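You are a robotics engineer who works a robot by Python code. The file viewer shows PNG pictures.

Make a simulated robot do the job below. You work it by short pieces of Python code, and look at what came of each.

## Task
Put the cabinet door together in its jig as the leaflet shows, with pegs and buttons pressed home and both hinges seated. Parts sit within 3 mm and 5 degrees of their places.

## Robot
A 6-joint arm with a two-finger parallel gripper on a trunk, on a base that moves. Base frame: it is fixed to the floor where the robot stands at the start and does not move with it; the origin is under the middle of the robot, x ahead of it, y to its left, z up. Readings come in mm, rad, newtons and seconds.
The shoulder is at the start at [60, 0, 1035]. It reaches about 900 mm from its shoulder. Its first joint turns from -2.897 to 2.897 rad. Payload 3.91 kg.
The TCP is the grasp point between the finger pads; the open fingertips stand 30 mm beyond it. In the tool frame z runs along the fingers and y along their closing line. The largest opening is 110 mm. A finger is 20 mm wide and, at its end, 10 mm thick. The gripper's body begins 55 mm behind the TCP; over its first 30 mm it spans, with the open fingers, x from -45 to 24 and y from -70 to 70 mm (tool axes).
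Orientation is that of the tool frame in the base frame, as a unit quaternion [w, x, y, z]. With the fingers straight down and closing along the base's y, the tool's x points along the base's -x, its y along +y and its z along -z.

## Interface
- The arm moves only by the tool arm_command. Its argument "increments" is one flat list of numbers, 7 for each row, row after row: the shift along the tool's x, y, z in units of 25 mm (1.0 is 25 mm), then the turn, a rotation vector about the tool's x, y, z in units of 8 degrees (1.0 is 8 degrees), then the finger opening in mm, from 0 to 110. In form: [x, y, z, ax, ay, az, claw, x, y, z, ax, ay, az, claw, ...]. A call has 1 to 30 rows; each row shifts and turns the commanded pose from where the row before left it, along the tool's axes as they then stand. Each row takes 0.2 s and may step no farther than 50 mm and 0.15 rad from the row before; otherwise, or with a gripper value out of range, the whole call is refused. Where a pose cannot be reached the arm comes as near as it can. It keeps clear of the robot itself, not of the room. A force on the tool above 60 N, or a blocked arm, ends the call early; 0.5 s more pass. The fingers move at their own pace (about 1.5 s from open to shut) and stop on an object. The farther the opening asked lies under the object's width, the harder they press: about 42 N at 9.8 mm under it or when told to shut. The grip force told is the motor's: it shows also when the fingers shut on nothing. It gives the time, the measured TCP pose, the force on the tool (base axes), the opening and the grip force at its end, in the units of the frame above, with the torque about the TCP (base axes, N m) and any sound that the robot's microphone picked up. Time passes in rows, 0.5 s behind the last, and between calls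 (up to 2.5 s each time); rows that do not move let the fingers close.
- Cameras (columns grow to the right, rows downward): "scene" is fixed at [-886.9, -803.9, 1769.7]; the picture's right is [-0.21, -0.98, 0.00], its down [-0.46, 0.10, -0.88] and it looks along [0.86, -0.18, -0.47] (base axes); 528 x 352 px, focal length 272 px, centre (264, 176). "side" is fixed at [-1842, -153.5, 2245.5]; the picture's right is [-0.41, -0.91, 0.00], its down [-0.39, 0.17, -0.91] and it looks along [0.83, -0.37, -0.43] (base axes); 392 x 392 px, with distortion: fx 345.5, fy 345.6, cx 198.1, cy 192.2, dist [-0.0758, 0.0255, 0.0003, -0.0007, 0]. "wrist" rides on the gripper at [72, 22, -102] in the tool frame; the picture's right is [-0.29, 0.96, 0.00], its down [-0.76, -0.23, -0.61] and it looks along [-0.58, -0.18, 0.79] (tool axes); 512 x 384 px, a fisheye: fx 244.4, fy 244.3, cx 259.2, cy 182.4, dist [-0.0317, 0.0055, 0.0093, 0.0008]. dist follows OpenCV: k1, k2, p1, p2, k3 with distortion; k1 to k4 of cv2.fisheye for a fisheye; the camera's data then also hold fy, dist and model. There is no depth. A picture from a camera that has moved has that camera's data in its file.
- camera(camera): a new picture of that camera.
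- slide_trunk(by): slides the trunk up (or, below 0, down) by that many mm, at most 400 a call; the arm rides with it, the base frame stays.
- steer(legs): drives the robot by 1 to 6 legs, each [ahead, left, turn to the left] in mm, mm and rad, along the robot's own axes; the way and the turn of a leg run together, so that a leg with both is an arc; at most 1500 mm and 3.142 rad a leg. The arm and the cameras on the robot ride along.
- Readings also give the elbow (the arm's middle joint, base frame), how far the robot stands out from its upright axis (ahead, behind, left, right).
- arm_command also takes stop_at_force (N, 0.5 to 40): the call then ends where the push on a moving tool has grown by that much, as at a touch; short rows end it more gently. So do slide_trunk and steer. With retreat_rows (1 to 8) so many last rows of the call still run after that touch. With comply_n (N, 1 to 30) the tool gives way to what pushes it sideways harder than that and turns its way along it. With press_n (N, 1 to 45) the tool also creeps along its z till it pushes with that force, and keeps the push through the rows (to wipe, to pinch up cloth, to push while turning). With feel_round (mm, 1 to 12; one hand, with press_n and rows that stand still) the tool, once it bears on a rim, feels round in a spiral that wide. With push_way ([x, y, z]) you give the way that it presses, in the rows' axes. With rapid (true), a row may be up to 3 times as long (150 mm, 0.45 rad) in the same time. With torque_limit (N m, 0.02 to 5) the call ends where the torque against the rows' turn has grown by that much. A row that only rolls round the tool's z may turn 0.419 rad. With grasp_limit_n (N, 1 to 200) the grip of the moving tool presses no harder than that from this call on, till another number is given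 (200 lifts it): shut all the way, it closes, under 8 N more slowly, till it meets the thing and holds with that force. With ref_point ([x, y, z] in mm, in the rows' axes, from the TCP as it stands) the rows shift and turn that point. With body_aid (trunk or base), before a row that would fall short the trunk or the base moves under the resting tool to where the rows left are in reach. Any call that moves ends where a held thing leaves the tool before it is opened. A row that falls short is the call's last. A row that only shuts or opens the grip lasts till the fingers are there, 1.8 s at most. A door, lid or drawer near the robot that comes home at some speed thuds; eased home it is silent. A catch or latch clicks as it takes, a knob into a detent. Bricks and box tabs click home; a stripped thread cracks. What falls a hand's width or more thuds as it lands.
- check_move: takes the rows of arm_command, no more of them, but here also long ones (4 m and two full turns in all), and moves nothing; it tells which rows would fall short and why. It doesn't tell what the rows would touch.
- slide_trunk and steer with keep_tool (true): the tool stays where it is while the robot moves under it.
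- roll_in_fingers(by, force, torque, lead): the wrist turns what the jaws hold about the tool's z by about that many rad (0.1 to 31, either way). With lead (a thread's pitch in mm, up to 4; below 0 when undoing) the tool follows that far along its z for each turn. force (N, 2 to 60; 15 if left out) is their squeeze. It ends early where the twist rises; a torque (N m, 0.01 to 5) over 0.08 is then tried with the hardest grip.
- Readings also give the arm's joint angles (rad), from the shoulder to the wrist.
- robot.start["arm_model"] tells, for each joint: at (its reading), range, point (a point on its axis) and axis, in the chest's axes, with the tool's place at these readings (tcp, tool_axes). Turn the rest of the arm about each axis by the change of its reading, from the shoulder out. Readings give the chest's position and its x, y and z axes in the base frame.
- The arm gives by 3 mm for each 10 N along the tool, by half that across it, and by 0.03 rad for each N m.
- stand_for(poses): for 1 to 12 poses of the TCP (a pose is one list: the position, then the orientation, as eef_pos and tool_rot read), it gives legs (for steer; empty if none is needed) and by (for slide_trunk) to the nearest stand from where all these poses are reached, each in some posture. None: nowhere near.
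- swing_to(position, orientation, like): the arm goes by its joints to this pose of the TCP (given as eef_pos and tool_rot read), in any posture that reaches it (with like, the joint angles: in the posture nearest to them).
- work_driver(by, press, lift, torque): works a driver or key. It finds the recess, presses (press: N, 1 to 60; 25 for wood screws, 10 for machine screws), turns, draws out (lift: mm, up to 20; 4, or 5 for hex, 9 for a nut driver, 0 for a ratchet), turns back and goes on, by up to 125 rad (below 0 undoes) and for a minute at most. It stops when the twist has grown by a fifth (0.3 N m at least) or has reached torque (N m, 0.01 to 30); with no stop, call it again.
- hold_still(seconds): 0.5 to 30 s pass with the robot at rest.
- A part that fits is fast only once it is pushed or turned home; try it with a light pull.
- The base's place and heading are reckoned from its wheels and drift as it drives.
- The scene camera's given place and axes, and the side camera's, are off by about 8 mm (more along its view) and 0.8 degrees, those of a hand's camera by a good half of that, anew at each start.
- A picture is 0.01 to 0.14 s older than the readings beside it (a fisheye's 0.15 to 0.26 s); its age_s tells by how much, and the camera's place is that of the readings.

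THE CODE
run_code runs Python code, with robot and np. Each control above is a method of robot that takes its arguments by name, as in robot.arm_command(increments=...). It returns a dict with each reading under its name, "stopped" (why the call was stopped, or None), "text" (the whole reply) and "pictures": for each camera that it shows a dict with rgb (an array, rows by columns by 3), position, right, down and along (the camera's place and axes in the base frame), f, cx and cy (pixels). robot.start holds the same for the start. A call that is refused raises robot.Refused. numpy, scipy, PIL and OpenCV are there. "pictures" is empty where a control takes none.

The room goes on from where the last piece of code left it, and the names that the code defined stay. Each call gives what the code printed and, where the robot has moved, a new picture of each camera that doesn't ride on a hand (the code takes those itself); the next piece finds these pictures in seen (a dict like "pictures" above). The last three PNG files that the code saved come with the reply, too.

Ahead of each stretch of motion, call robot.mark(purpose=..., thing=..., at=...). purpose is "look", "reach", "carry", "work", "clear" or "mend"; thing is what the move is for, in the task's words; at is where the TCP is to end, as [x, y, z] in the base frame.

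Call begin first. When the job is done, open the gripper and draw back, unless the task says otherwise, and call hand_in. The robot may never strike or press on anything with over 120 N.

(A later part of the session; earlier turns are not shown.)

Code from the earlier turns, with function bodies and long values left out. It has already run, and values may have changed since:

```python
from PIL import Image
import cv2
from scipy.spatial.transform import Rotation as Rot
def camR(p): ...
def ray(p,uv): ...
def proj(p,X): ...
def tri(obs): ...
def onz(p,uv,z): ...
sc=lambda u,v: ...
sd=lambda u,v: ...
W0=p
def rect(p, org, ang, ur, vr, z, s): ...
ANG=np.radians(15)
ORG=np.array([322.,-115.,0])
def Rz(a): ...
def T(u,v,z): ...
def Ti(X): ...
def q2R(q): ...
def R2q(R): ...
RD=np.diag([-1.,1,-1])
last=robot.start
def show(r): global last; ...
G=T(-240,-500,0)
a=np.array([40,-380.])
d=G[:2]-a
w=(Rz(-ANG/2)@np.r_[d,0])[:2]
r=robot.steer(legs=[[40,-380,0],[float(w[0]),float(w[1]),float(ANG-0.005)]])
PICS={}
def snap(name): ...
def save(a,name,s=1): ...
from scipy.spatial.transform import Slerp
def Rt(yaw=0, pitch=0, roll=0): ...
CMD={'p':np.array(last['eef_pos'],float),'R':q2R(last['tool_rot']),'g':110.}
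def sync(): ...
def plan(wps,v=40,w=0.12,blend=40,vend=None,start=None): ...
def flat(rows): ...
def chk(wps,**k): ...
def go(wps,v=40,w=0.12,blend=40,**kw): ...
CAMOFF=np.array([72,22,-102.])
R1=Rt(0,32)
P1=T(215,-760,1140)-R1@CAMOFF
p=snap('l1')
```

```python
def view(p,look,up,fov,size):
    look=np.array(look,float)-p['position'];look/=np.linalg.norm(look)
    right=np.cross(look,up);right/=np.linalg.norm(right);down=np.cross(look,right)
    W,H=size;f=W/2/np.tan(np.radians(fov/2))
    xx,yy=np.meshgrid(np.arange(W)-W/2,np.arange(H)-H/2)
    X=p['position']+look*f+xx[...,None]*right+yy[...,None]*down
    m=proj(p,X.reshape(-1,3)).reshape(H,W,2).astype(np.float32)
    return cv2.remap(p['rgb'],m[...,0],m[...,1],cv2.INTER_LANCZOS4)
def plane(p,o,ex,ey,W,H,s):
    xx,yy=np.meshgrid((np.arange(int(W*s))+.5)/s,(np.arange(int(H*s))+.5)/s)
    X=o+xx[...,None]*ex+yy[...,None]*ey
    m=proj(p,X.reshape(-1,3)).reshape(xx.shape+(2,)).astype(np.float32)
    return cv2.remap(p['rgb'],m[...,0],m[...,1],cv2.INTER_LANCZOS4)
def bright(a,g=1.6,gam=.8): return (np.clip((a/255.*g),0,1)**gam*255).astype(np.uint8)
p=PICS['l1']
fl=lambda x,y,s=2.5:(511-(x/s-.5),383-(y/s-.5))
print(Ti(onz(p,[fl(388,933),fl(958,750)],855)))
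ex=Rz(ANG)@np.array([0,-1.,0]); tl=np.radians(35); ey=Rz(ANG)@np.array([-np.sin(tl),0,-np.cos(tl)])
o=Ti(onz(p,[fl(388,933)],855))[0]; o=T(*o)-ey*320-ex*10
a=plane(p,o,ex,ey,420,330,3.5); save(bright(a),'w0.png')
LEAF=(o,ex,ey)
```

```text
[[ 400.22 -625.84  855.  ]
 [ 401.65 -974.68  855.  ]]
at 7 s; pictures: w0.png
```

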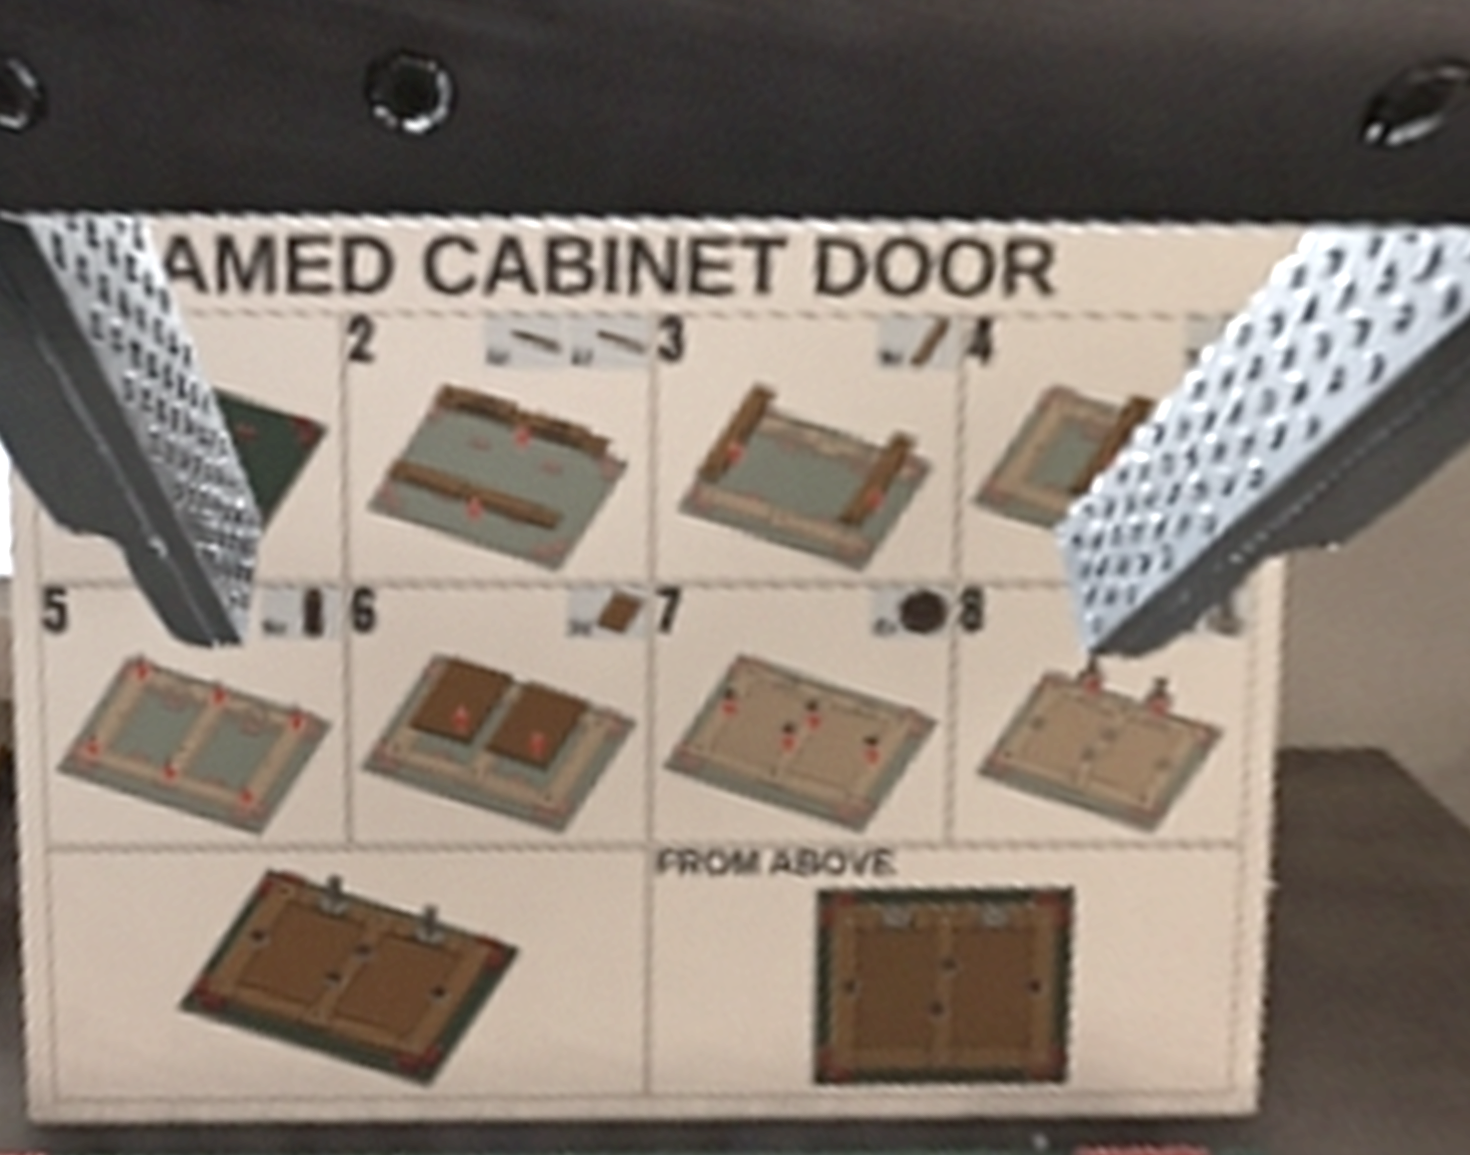

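```python
a=plane(p,o+ex*40+ey*240,ex,ey,280,78,6); b=plane(p,o+ex*95+ey*88,ex,ey,280,155,6)
save(bright(a,2.0),'w0.png'); save(bright(b,1.6),'w1.png')
save(bright(view(p,T(450,-480,880),[0,0,1],50,(1200,900)),2),'w2.png')
```

```text
at 7 s; pictures: w0.png, w1.png, w2.png
```

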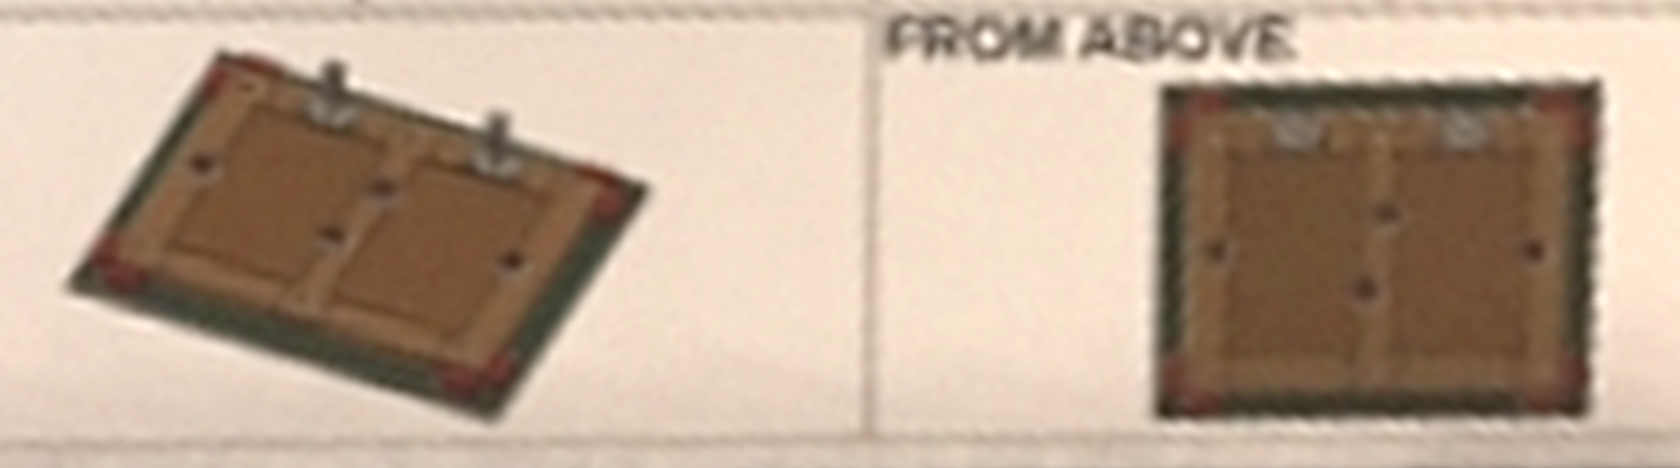

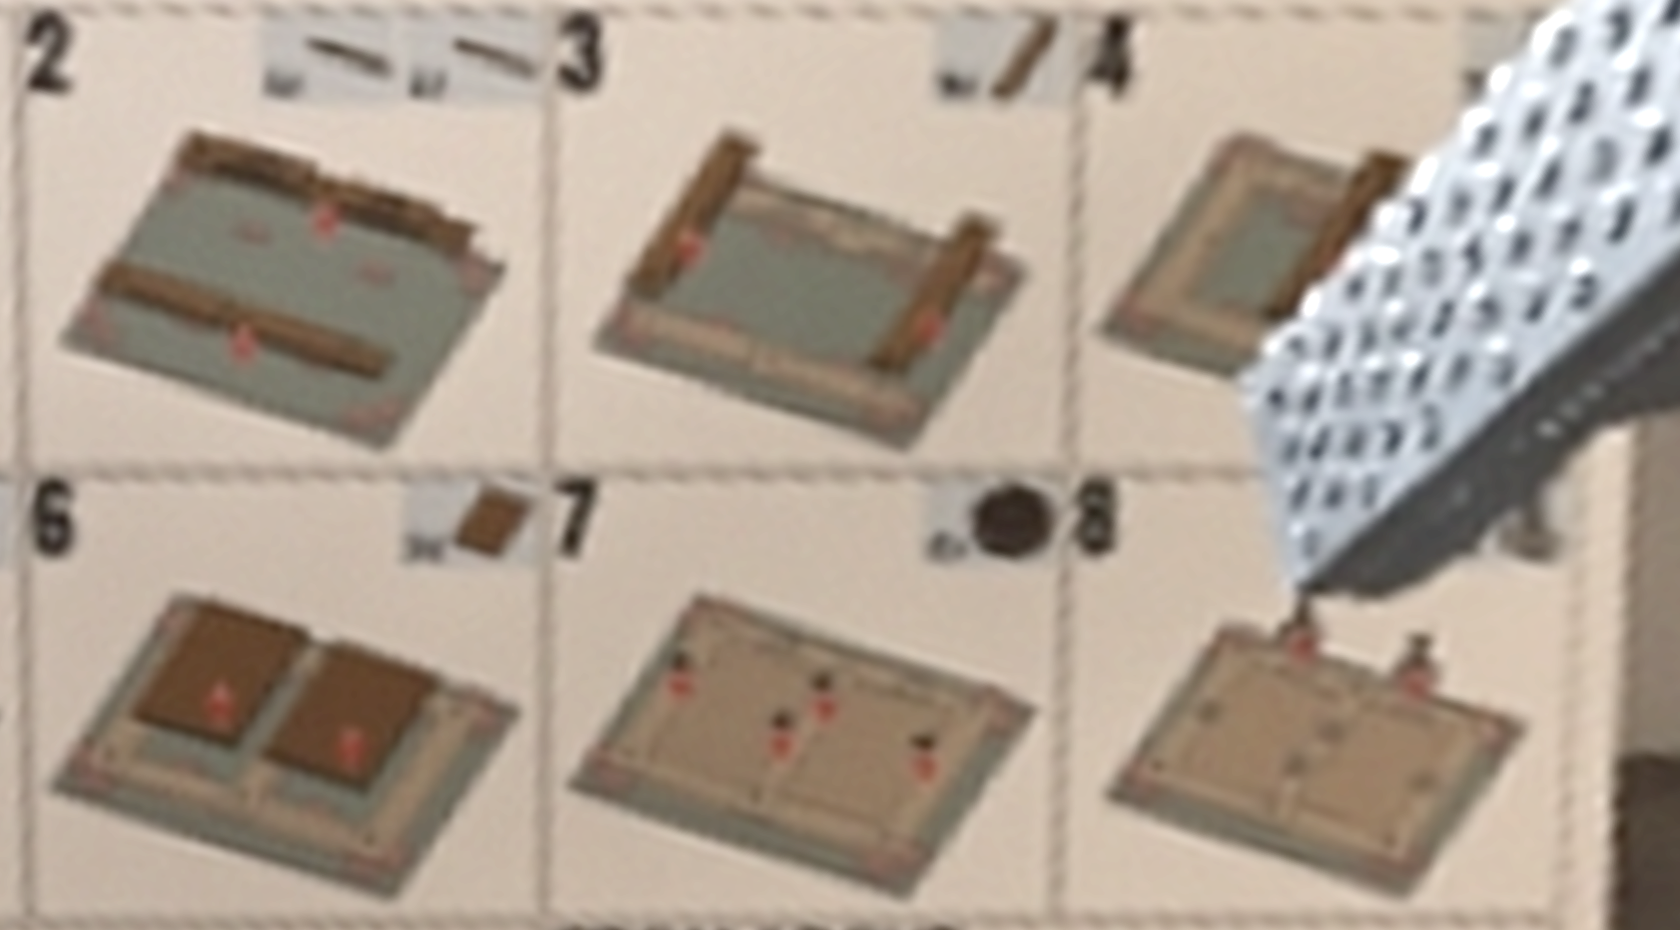

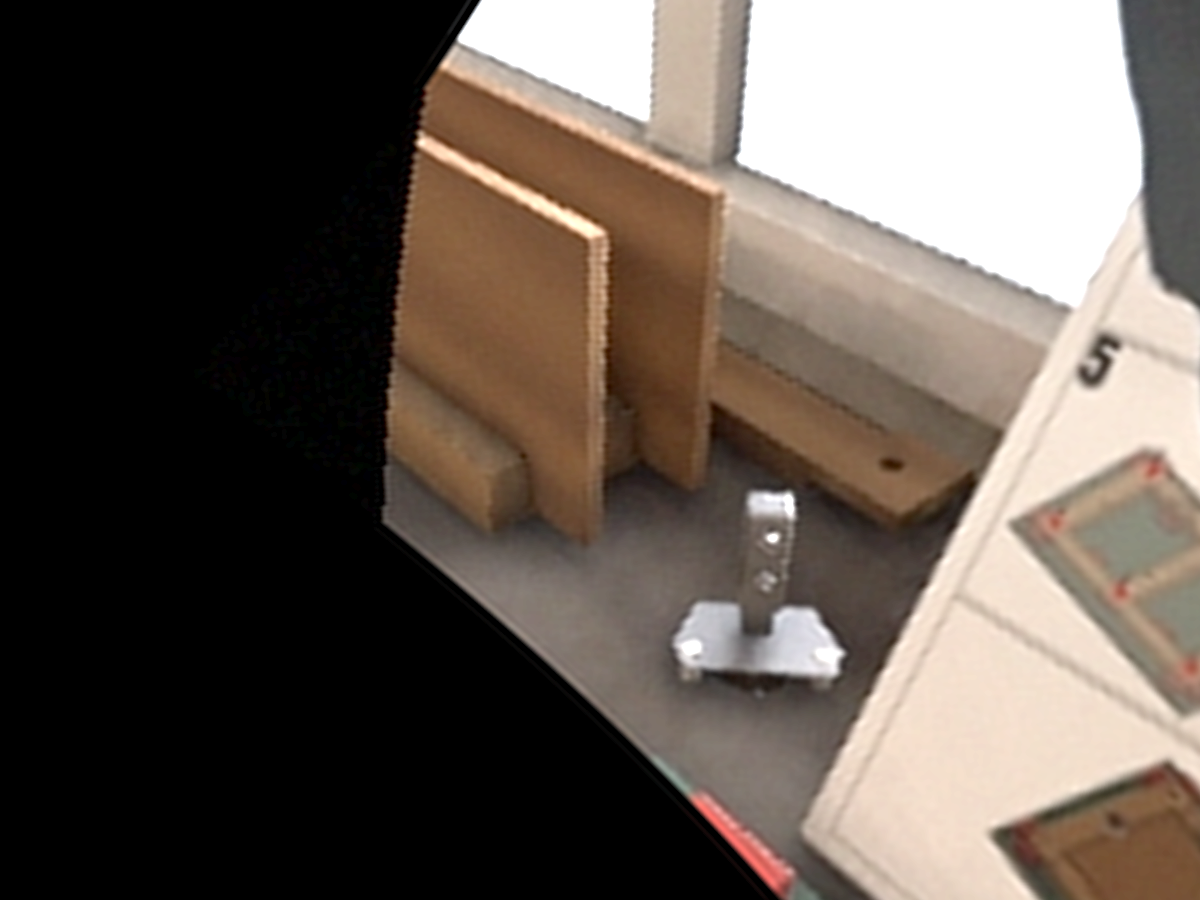

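```python
robot.mark(purpose='reach',thing='stile',at=list(T(230,-170,1010)))
chk([(T(170,-720,1030),Rt(0)),(T(160,-420,1020),Rt(0)),(T(230,-170,1010),Rt(0))])
go([(T(170,-720,1030),Rt(0))]); p=snap('j1'); save(bright(p['rgb'][::-1,::-1].copy(),1.2),'w0.png',2.5)
go([(T(160,-420,1020),Rt(0))]); p=snap('p1'); save(bright(p['rgb'][::-1,::-1].copy(),1.2),'w1.png',2.5)
go([(T(230,-170,1010),Rt(0))]); p=snap('p2'); save(bright(p['rgb'][::-1,::-1].copy(),1.2),'w2.png',2.5)
```

```text
21 every row is in reach
stop None | t 9.7 | tab [ 169.94 -718.46 1028.9 ] | F [0.0, -0.1, -0.2] M [-0.03, -0.03, -0.02] | gap 109.8 0.0 | q [0.597, 0.363, 0.0, 1.585, 0.0, 1.196, -0.571]
  err [-0.46  1.47 -1.1 ] [-0.01  0.11 -0.18]
stop None | t 12.5 | tab [ 161.27 -417.77 1021.3 ] | F [0.8, 0.3, 1.2] M [0.03, 0.01, 0.01] | gap 109.8 0.0 | q [-0.218, 0.216, 0.0, 1.798, 0.0, 1.129, 0.244]
  err [0.65 2.48 1.3 ] [-0.01  0.11 -0.18]
stop None | t 14.9 | tab [ 231.88 -166.59 1008.7 ] | F [0.0, 0.1, -0.6] M [-0.02, 0.0, -0.02] | gap 109.8 0.0 | q [-0.668, 0.679, 0.0, 1.173, 0.002, 1.29, 0.695]
  err [ 0.94  3.78 -1.3 ] [-0.13  0.1  -0.18]
at 15 s; pictures: scene, side, w0.png, w1.png, w2.png
```

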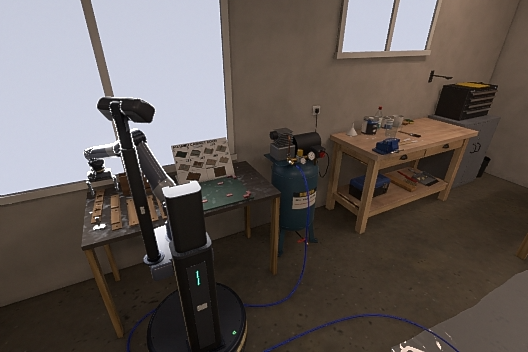

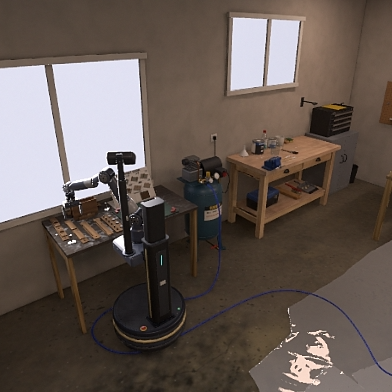

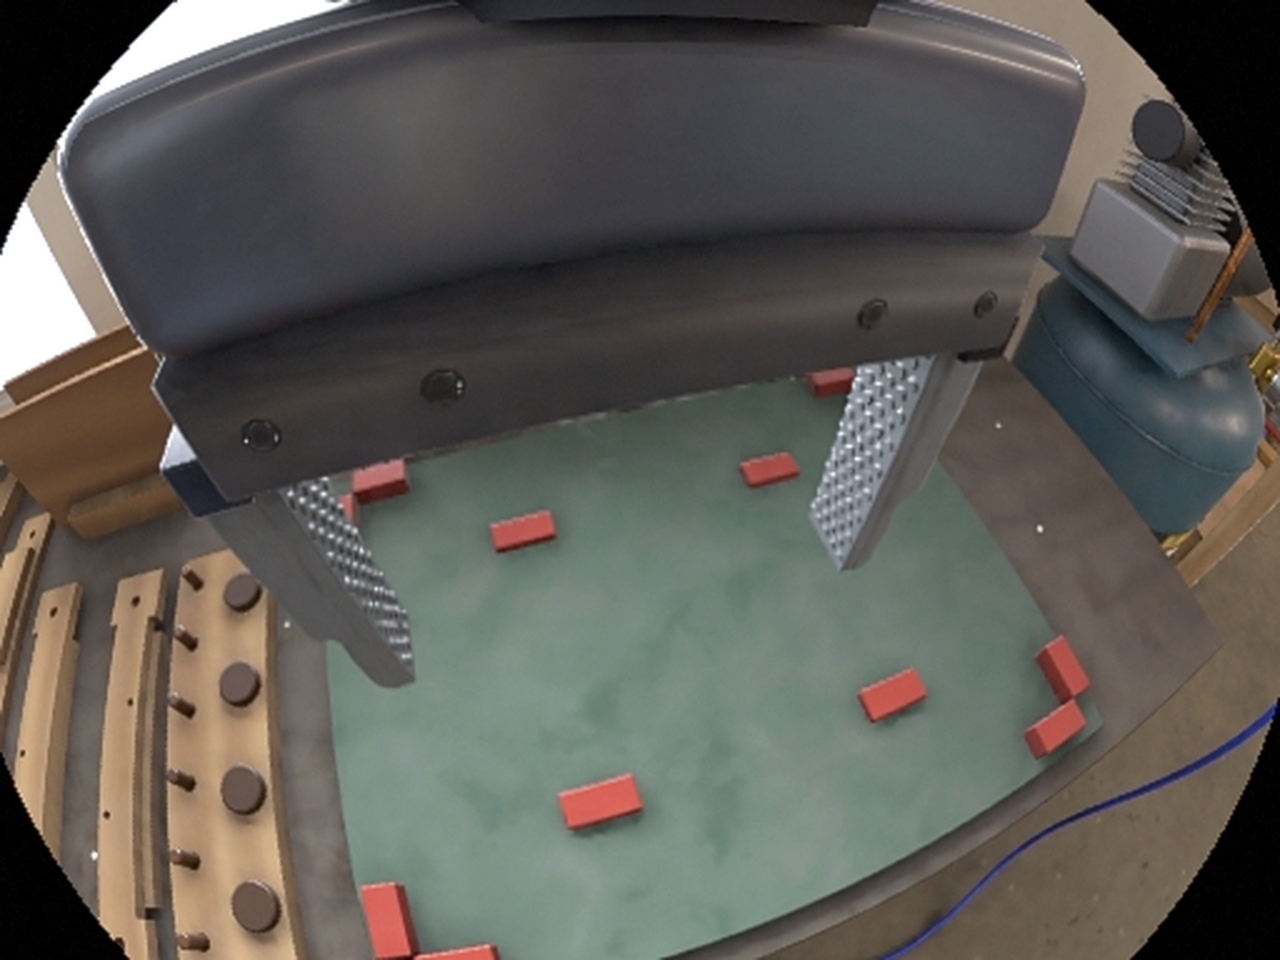

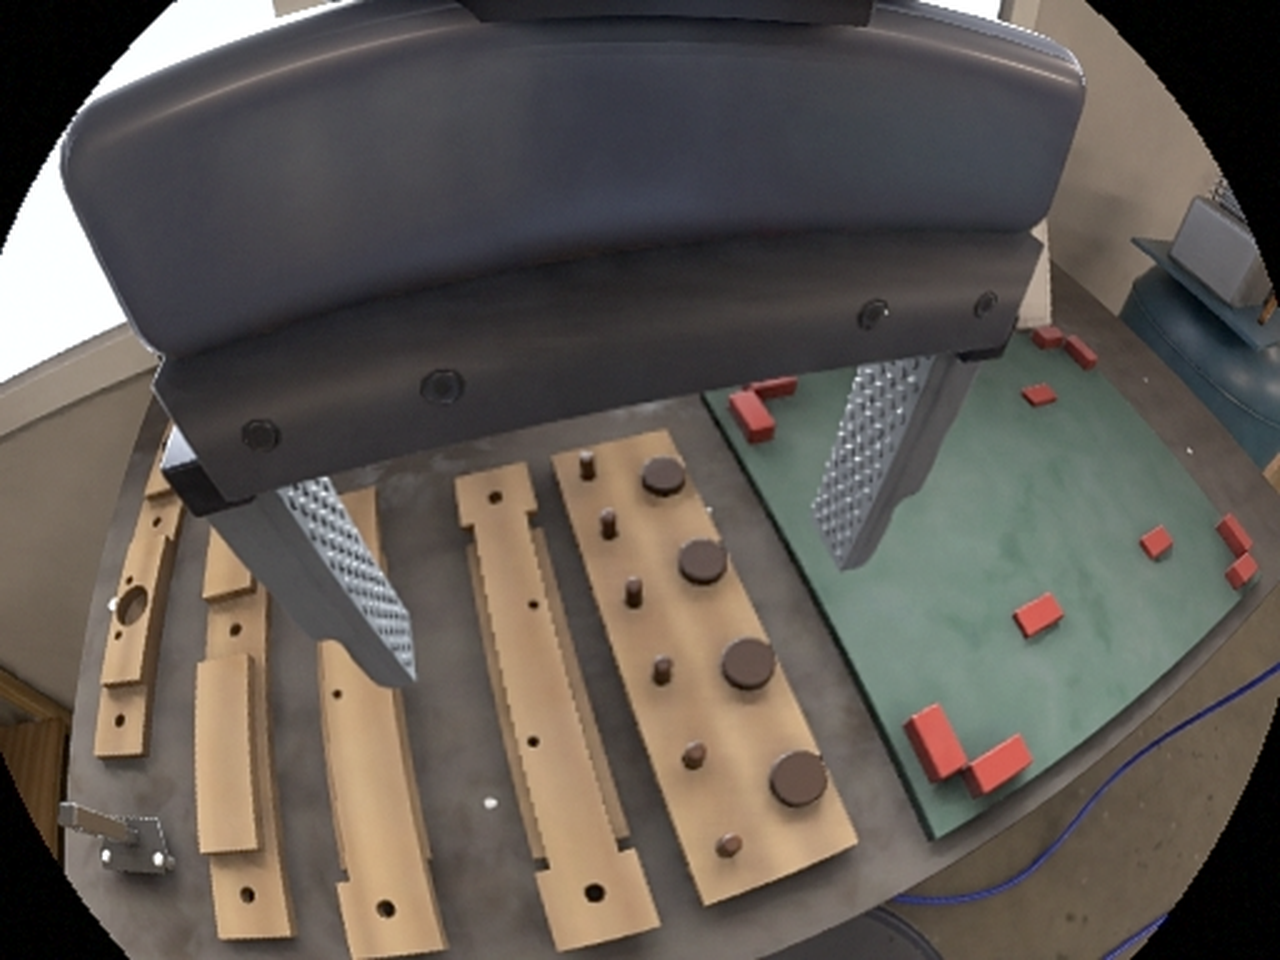

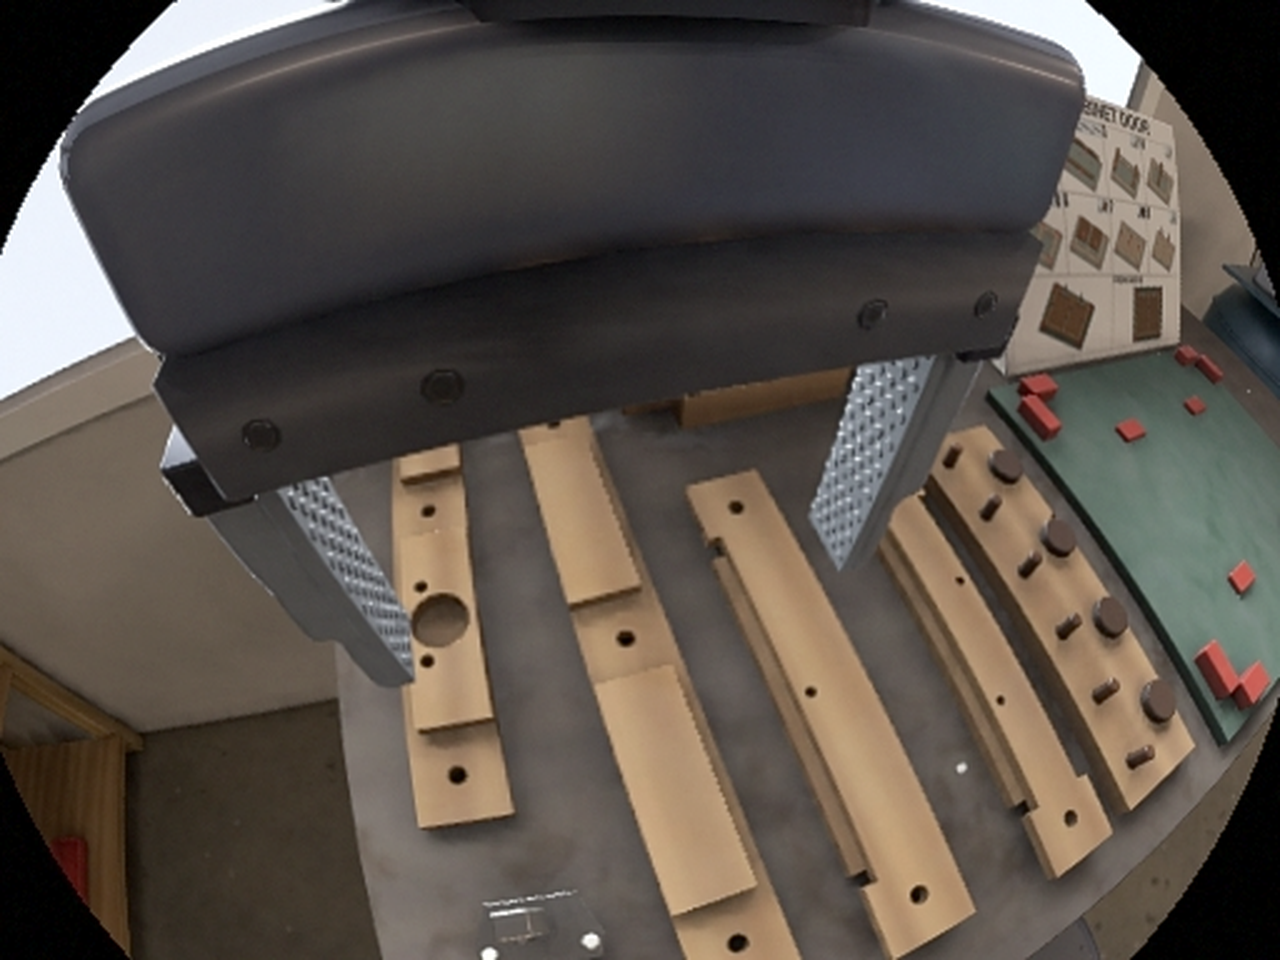

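```python
print(robot.start['pictures']['wrist']['position'],W0['position'])
for k,p in PICS.items():
    print(k,p['R'].T@(p['position']-p['tcp']), np.round((p['R'].T@camR(p)).T.ravel(),4).tolist())
for i in range(3):
    r=robot.camera(camera='wrist'); q=r['pictures']['wrist']; print(q['position'].tolist(),q['along'].tolist(),r['text'][:200],r['taken'])
print(last['text'])
```

```text
[ 167.9 -266.1 1155. ] [ 167.9 -266.1 1155. ]
a1 [  70.15   23.02 -102.25] [-0.2896, 0.9572, 0.001, -0.762, -0.23, -0.6054, -0.5793, -0.1761, 0.7959]
l1 [  72.45   21.01 -100.47] [-0.2908, 0.9568, -0.0, -0.7591, -0.2307, -0.6086, -0.5824, -0.1769, 0.7934]
j1 [  71.25   22.75 -102.95] [-0.2897, 0.9571, -0.0005, -0.76, -0.2304, -0.6077, -0.5817, -0.1756, 0.7942]
p1 [  70.86   22.65 -101.05] [-0.2901, 0.957, -0.0006, -0.7591, -0.2305, -0.609, -0.5829, -0.1761, 0.7932]
p2 [  72.29   23.03 -102.18] [-0.2885, 0.9575, -0.0006, -0.7596, -0.2293, -0.6087, -0.583, -0.175, 0.7934]
[513.5, -211.9, 1111.0] [0.607, -0.0219, -0.7944] taken 
[513.5, -211.9, 1111.0] [0.607, -0.0219, -0.7944] taken 
[513.5, -211.9, 1111.0] [0.607, -0.0219, -0.7944] taken 
t: 14.9
eef_pos: [589.1, -215.9, 1008.7]
tool_rot: [-0.001, -0.129, 0.992, -0.001]
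ft_force: [0.0, 0.1, -0.6]
wrist_torque: [-0.02, 0.0, -0.02]
finger_gap: 109.8
grasp_force: 0.0
joint angles: [-0.668, 0.679, 0.0, 1.173, 0.002, 1.29, 0.695]
elbow: [406.4, -472.5, 1336.9]
joints allow a turn about the tool's z of: [2.269, -3.665]
trunk travel left (down, up): [-475.0, 115.0]
robot x, y, heading: [233.0, -656.1, 0.284]
stands out: [523.0, 296.0, 394.0, 296.0]
chest position: [231.4, -656.0, 1034.0]
chest axes: [[0.9594, 0.2821, -0.0007], [-0.2821, 0.9594, -0.0012], [0.0003, 0.0013, 1.0]]
at 15 s; pictures: none, as the robot has not moved
```

```python
np.set_printoptions(precision=3,suppress=True,linewidth=150)
cm={'l1':(P1,R1),'j1':(T(170,-720,1030),Rt(0)),'p1':(T(160,-420,1020),Rt(0)),'p2':(T(230,-170,1010),Rt(0))}
Cs=[p['R'].T@camR(p) for p in PICS.values()]
CR=Rot.from_matrix(np.array(Cs)).mean().as_matrix(); print(CR.T)
CO=np.mean([p['R'].T@(p['position']-p['tcp']) for p in PICS.values()],axis=0); print(CO)
for k,(P,R) in cm.items():
    p=PICS[k]; Rc=camR(p)@CR.T
    print(k,'cam-derived',(p['position']-Rc@CO-P)@Rz(ANG),np.degrees(Rot.from_matrix(Rc@R.T).as_rotvec())@Rz(ANG),'read',(p['tcp']-P)@Rz(ANG),np.degrees(Rot.from_matrix(p['R']@R.T).as_rotvec())@Rz(ANG))
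p=PICS['a1']; Rc=camR(p)@CR.T; print((p['position']-Rc@CO-p['tcp'])@Rz(ANG),np.degrees(Rot.from_matrix(Rc@p['R'].T).as_rotvec())@Rz(ANG))
```

```text
[[-0.29   0.957 -0.   ]
 [-0.76  -0.23  -0.608]
 [-0.582 -0.176  0.794]]
[  71.401   22.492 -101.78 ]
l1 cam-derived [-0.346 -2.372  0.087] [ 0.048  0.085 -0.11 ] read [-0.164 -0.769  1.647] [ 0.035  0.136 -0.045]
j1 cam-derived [0.071 1.846 0.051] [ 0.04   0.123 -0.181] read [-0.062  1.536 -1.1  ] [ 0.015  0.114 -0.182]
p1 cam-derived [1.941 2.366 0.674] [ 0.018  0.033 -0.202] read [1.267 2.226 1.3  ] [ 0.015  0.114 -0.182]
p2 cam-derived [ 1.144  4.062 -0.824] [-0.09   0.064 -0.105] read [ 1.884  3.408 -1.3  ] [-0.099  0.129 -0.182]
[0.906 0.533 0.238] [-0.018  0.188  0.006]
at 15 s; pictures: none, as the robot has not moved
```

```python
from scipy.optimize import least_squares
from scipy import ndimage as ndi
def blob(p,uv,r=6,dark=True,fr=.5):
    S=6; x0,y0=int(round(uv[0]))-r-2,int(round(uv[1]))-r-2; n=2*r+5
    a=cv2.getRectSubPix(p['rgb'],(n,n),(x0+r+2,y0+r+2)).astype(np.float32).mean(2)
    a=cv2.resize(a,None,fx=S,fy=S,interpolation=cv2.INTER_CUBIC)
    if not dark: a=255-a
    yy,xx=np.mgrid[:n*S,:n*S]; X=(xx+.5)/S-.5+x0; Y=(yy+.5)/S-.5+y0; d=np.hypot(X-uv[0],Y-uv[1])
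    bg=np.median(a[(d>r-1)&(d<r+1)]); m=d<r*.6; mn=a[m].min(); k=np.argmin(np.where(m,a,1e9))
    lab,_=ndi.label((a<mn+(bg-mn)*fr)&(d<r+1)); b=ndi.binary_fill_holes(lab==lab.ravel()[k])
    return np.array([X[b].mean(),Y[b].mean()]),np.sqrt(b.sum()/np.pi)/S
H={'ps1':{'p1':(248,894),'p2':(738,942)},'ps2':{'p1':(236,630),'p2':(626,638)},
'hs1':{'p1':(120,720),'p2':(458,775)},'hs2':{'p1':(157,522),'p2':(429,511)},'hd1':{'p1':(118,635),'p2':(427,661)},'hd2':{'p1':(129,580),'p2':(421,586)},
'ra1':{'p1':(386,908),'p2':(919,894)},'rab':{'p1':(337,694),'p2':(811,691),'j1':(23,753)},'ra2':{'p2':(736,507),'j1':(53,611)},
'm1':{'p1':(594,892),'p2':(1071,818)},'mb1':{'p1':(533,741),'p2':(1001,700),'j1':(107,814)},'mb2':{'p1':(533,604),'p2':(960,580),'j1':(130,701)},'m2':{'p1':(495,497),'j1':(136,601)}}
OBS={}
for k,d in H.items():
    for n,xy in d.items():
        uv,r=blob(PICS[n],fl(*xy),r=7 if k[-2] not in 'bd' and k!='rab' else 4); OBS.setdefault(k,{})[n]=uv
W={'wd1':{'p1':(490,802),'p2':(961,768),'j1':(94,855)},'wd2':{'j1':(1040,528),'p1':(1189,450)},'wd3':{'j1':(998,425),'p1':(1146,379),'l1':(1132,778)}}
for k,d in W.items():
    for n,xy in d.items():
        uv,r=blob(PICS[n],fl(*xy),r=4,dark=False); OBS.setdefault(k,{})[n]=uv
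for k,d in OBS.items():
    X,e=tri([(PICS[n],uv) for n,uv in d.items()]); print(k,Ti(X),e)
a=PICS['p2']['rgb']; save(bright(np.hstack([a[140:250,125:205],a[100:210,330:410]]),1.3),'w0.png',8)
for sx in(-10,10):
  for sy in(-54.9,54.9):
    p=PICS['p2']; print(sx,sy,proj(p,p['position']+camR(p)@CR.T@(np.array([sx,sy,30])-CO)))
```

```text
ps1 [ 122.055 -184.319  806.677] [array([ 0.2, -1.3]), array([0.1, 1.5])]
ps2 [ 297.364 -182.821  803.038] [array([ 0., -1.]), array([0.1, 1.3])]
hs1 [244.173 -76.788 804.259] [array([ 0.1, -1.1]), array([-0. ,  1.5])]
hs2 [421.338 -83.357 799.739] [array([-0. , -0.7]), array([0. , 0.9])]
hd1 [308.714 -73.078 811.893] [array([ 0.1, -1. ]), array([0. , 1.3])]
hd2 [357.163 -75.102 811.171] [array([ 0. , -0.9]), array([0. , 1.1])]
ra1 [ 107.103 -273.86   816.461] [array([ 0.1, -1.4]), array([0.2, 1.4])]
rab [ 233.679 -264.126  814.929] [array([0.2, 0.1]), array([0.5, 2.7]), array([-0.1, -2. ])]
ra2 [ 359.305 -272.662  812.467] [array([0.3, 2. ]), array([-0.2, -1.5])]
m1 [  95.598 -378.662  816.771] [array([-0. , -1.3]), array([0.2, 1.1])]
mb1 [ 182.334 -370.28   816.157] [array([0.3, 0.2]), array([0.5, 2.2]), array([-0.2, -2.3])]
mb2 [ 262.047 -389.11   814.708] [array([0. , 0.3]), array([0.5, 2. ]), array([-0.2, -2.1])]
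m2 [ 349.117 -380.734  813.177] [array([0.3, 1. ]), array([-0.2, -0.9])]
wd1 [ 158.939 -337.559  797.668] [array([0.4, 0. ]), array([0.5, 2.3]), array([-0.2, -2. ])]
wd2 [  220.45  -1075.476   795.963] [array([-0.4, -0.9]), array([0.3, 0.7])]
wd3 [  327.754 -1112.665   796.622] [array([-0. , -0.7]), array([0.4, 0.7]), array([-0.8, -0.2])]
-10 -54.9 [[187.075 181.785]]
-10 54.9 [[345.293 141.88 ]]
10 -54.9 [[174.156 158.794]]
10 54.9 [[341.439 113.492]]
at 15 s; pictures: w0.png
```

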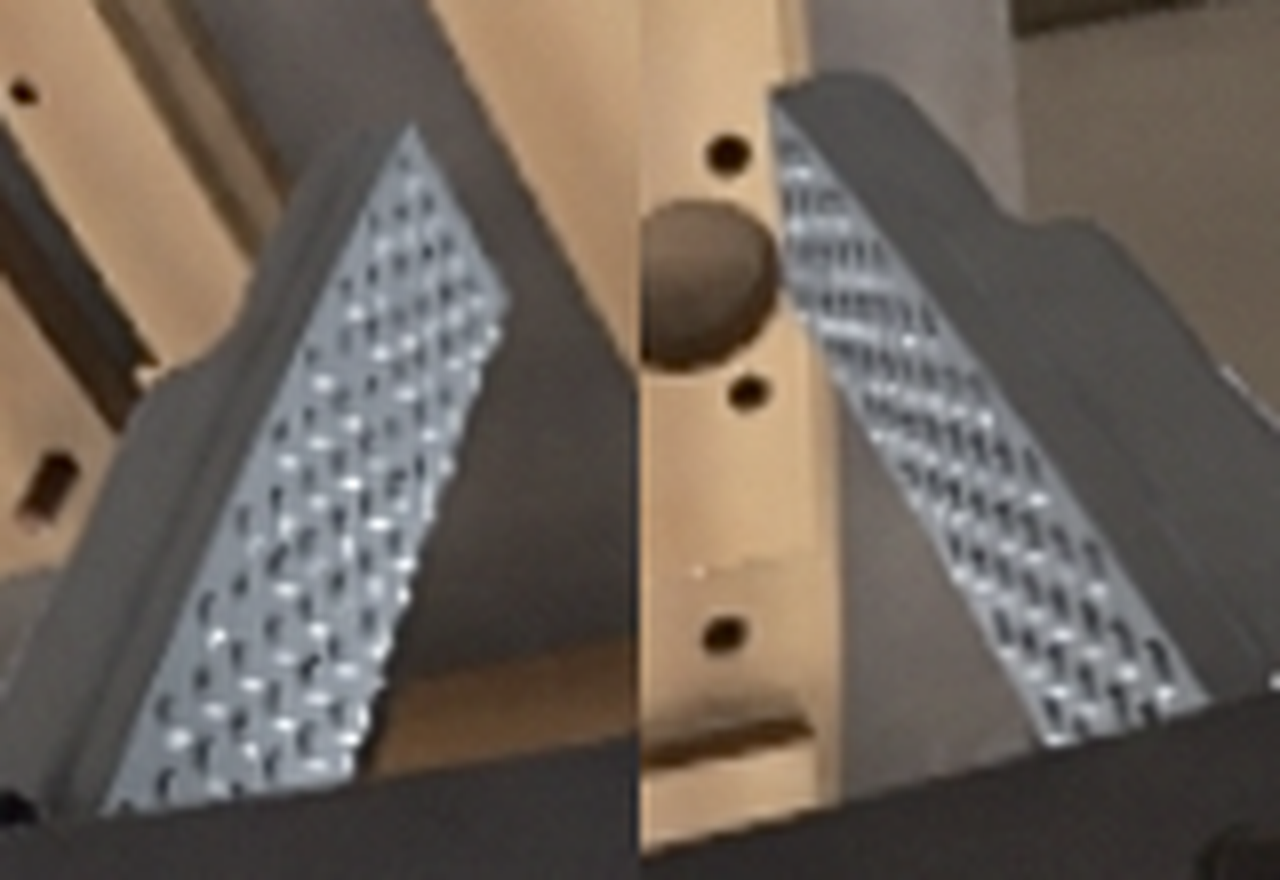

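```python
FING=[((10,-54.9,30),(176.1,154.8),.8),((-10,-54.9,30),(188.3,176.6),.8),((10,54.9,30),(345.8,110.8),.8),((-10,54.9,30),(347.4,135.1),2.)]
def toolpose(p):
    Rc=camR(p)@CR.T; U,_,Vt=np.linalg.svd(Rc); Rc=U@Vt
    R=Rot.from_matrix(np.array([Rc,Rc,p['R']])).mean().as_matrix()
    return (p['position']-Rc@CO+p['tcp'])/2,R
CAL=np.zeros(6); DP={}
INTR={k:W0[k] for k in('f','fy','cx','cy','dist','model')}
def mk(P,R,cal=None):
    cal=CAL if cal is None else cal
    Rc=R@CR@Rot.from_rotvec(np.radians(cal[3:])).as_matrix()
    return dict(INTR,position=P+R@(CO+cal[:3]),right=Rc[:,0],down=Rc[:,1],along=Rc[:,2])
def tpose(n,d=None):
    P,R=PICS[n].setdefault('tp',toolpose(PICS[n])); d=DP.get(n,np.zeros(6)) if d is None else d
    return P+d[:3],Rot.from_rotvec(np.radians(d[3:])).as_matrix()@R
def C(n):
    c=mk(*tpose(n)); c['rgb']=PICS[n]['rgb']; return c
def CT(n=None):
    c=mk(np.zeros(3),np.eye(3)); 
    if n: c['rgb']=PICS[n]['rgb']
    return c
PT={}
def BA(fing=True,verbose=True,sig=.3):
    global CAL
    ks=[k for k in OBS if len(OBS[k])>1]; ns=sorted({n for k in ks for n in OBS[k]})
    X0=np.array([tri([(C(n),uv) for n,uv in OBS[k].items()])[0] for k in ks])
    idx={n:[i for i,k in enumerate(ks) if n in OBS[k]] for n in ns}; uvs={n:np.array([OBS[ks[i]][n] for i in idx[n]]) for n in ns}
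    def f(x):
        cal=x[:6];d=x[6:6+6*len(ns)].reshape(-1,6);X=x[6+6*len(ns):].reshape(-1,3);r=[]
        for j,n in enumerate(ns): r.append(((proj(mk(*tpose(n,d[j]),cal),X[idx[n]])-uvs[n])/sig).ravel())
        r.append((d/np.array([.4,.4,.4,.05,.05,.05])).ravel()); r.append(cal/np.array([4,4,4,.5,.5,.5]))
        if fing:
            c=mk(np.zeros(3),np.eye(3),cal)
            for X,uv,s in FING: r.append((proj(c,X)[0]-uv)/s)
        return np.concatenate(r)
    s=least_squares(f,np.r_[CAL,np.zeros(6*len(ns)),X0.ravel()],loss='soft_l1',f_scale=2.)
    CAL=s.x[:6]; cov=np.linalg.inv(s.jac.T@s.jac)
    for j,n in enumerate(ns): DP[n]=s.x[6+6*j:12+6*j]
    for k,X in zip(ks,s.x[6+6*len(ns):].reshape(-1,3)): PT[k]=X
    print('cal',CAL,'sd',np.sqrt(np.diag(cov))[:6],'cost',s.cost,len(s.fun)-len(s.x))
    if verbose:
        for k in ks: print(k,Ti(PT[k]),{n:np.round(proj(C(n),PT[k])[0]-uv,1).tolist() for n,uv in OBS[k].items()})
        print({n:DP[n].round(2).tolist() for n in ns}); print([np.round(proj(CT(),X)[0]-uv,1) for X,uv,s in FING])
BA()
def top(n,ur,vr,z,s,grid=20,g=1.3):
    a=bright(rect(C(n),ORG,ANG,ur,vr,z,s),g).copy()
    if grid:
        for u in range(int(np.ceil(ur[0]/grid))*grid,int(ur[1]),grid):
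            y=int((ur[1]-u)*s); cv2.line(a,(0,y),(8,y),(0,255,255),1); cv2.putText(a,str(u),(10,y+4),0,.4,(0,255,255),1)
        for v in range(int(np.ceil(vr[0]/grid))*grid,int(vr[1]),grid):
            x=int((vr[1]-v)*s); cv2.line(a,(x,0),(x,8),(0,255,255),1); cv2.putText(a,str(-v),(x-10,20),0,.4,(0,255,255),1)
    return a
save(top('p2',(60,500),(-520,-20),815,2.5),'w0.png'); save(top('j1',(40,440),(-1040,-520),815,2.5),'w1.png'); save(top('p1',(40,440),(-640,-20),815,2.2),'w2.png')
```

```text
cal [-0.07  -3.103  0.781 -0.784  0.455 -0.485] sd [1.084 0.508 0.939 0.433 0.137 0.08 ] cost 8.090717743564348 34
ps1 [ 125.3   -188.452  805.389] {'p1': [0.0, -0.0], 'p2': [0.0, 0.0]}
ps2 [ 300.164 -184.954  805.198] {'p1': [0.0, -0.1], 'p2': [0.0, 0.1]}
hs1 [245.873 -79.951 805.389] {'p1': [0.0, -0.1], 'p2': [-0.0, 0.1]}
hs2 [421.341 -85.179 804.623] {'p1': [-0.0, -0.0], 'p2': [0.0, 0.0]}
hd1 [309.654 -75.872 814.58 ] {'p1': [0.0, -0.1], 'p2': [-0.0, 0.1]}
hd2 [357.59  -77.547 814.893] {'p1': [0.0, -0.0], 'p2': [0.0, 0.0]}
ra1 [ 111.245 -278.177  815.201] {'p1': [-0.0, 0.0], 'p2': [-0.0, -0.0]}
rab [ 235.967 -266.696  815.154] {'p1': [-0.1, -0.0], 'p2': [0.1, 0.1], 'j1': [0.1, -0.1]}
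ra2 [ 361.285 -273.6    814.774] {'p2': [-0.0, -0.1], 'j1': [0.0, 0.1]}
m1 [ 100.898 -383.236  815.479] {'p1': [-0.0, 0.1], 'p2': [-0.0, -0.1]}
mb1 [ 185.935 -373.641  815.584] {'p1': [0.0, 0.2], 'p2': [-0.0, -0.1], 'j1': [-0.0, -0.1]}
mb2 [ 265.923 -391.201  815.446] {'p1': [-0.0, 0.1], 'p2': [0.0, -0.0], 'j1': [0.0, -0.1]}
m2 [ 350.824 -381.961  815.338] {'p1': [-0.0, -0.1], 'j1': [0.0, 0.1]}
wd1 [ 162.399 -341.343  796.589] {'p1': [0.0, 0.0], 'p2': [-0.0, -0.0], 'j1': [-0.0, -0.0]}
wd2 [  230.531 -1077.361   799.105] {'j1': [-0.0, -0.0], 'p1': [0.0, 0.0]}
wd3 [  338.169 -1116.38    800.054] {'j1': [-0.3, 0.0], 'p1': [-0.1, -0.0], 'l1': [0.3, -0.0]}
{'j1': [-0.32, -0.17, 0.1, -0.01, 0.01, 0.0], 'l1': [0.1, 0.18, -0.1, 0.02, -0.01, 0.01], 'p1': [0.03, -0.06, -0.07, -0.02, 0.0, 0.02], 'p2': [0.17, 0.05, 0.07, 0.01, -0.01, -0.02]}
[array([-0.2, -0.6]), array([0.3, 0.9]), array([-0.4, -0.3]), array([1.3, 3.9])]
at 15 s; pictures: w0.png, w1.png, w2.png
```

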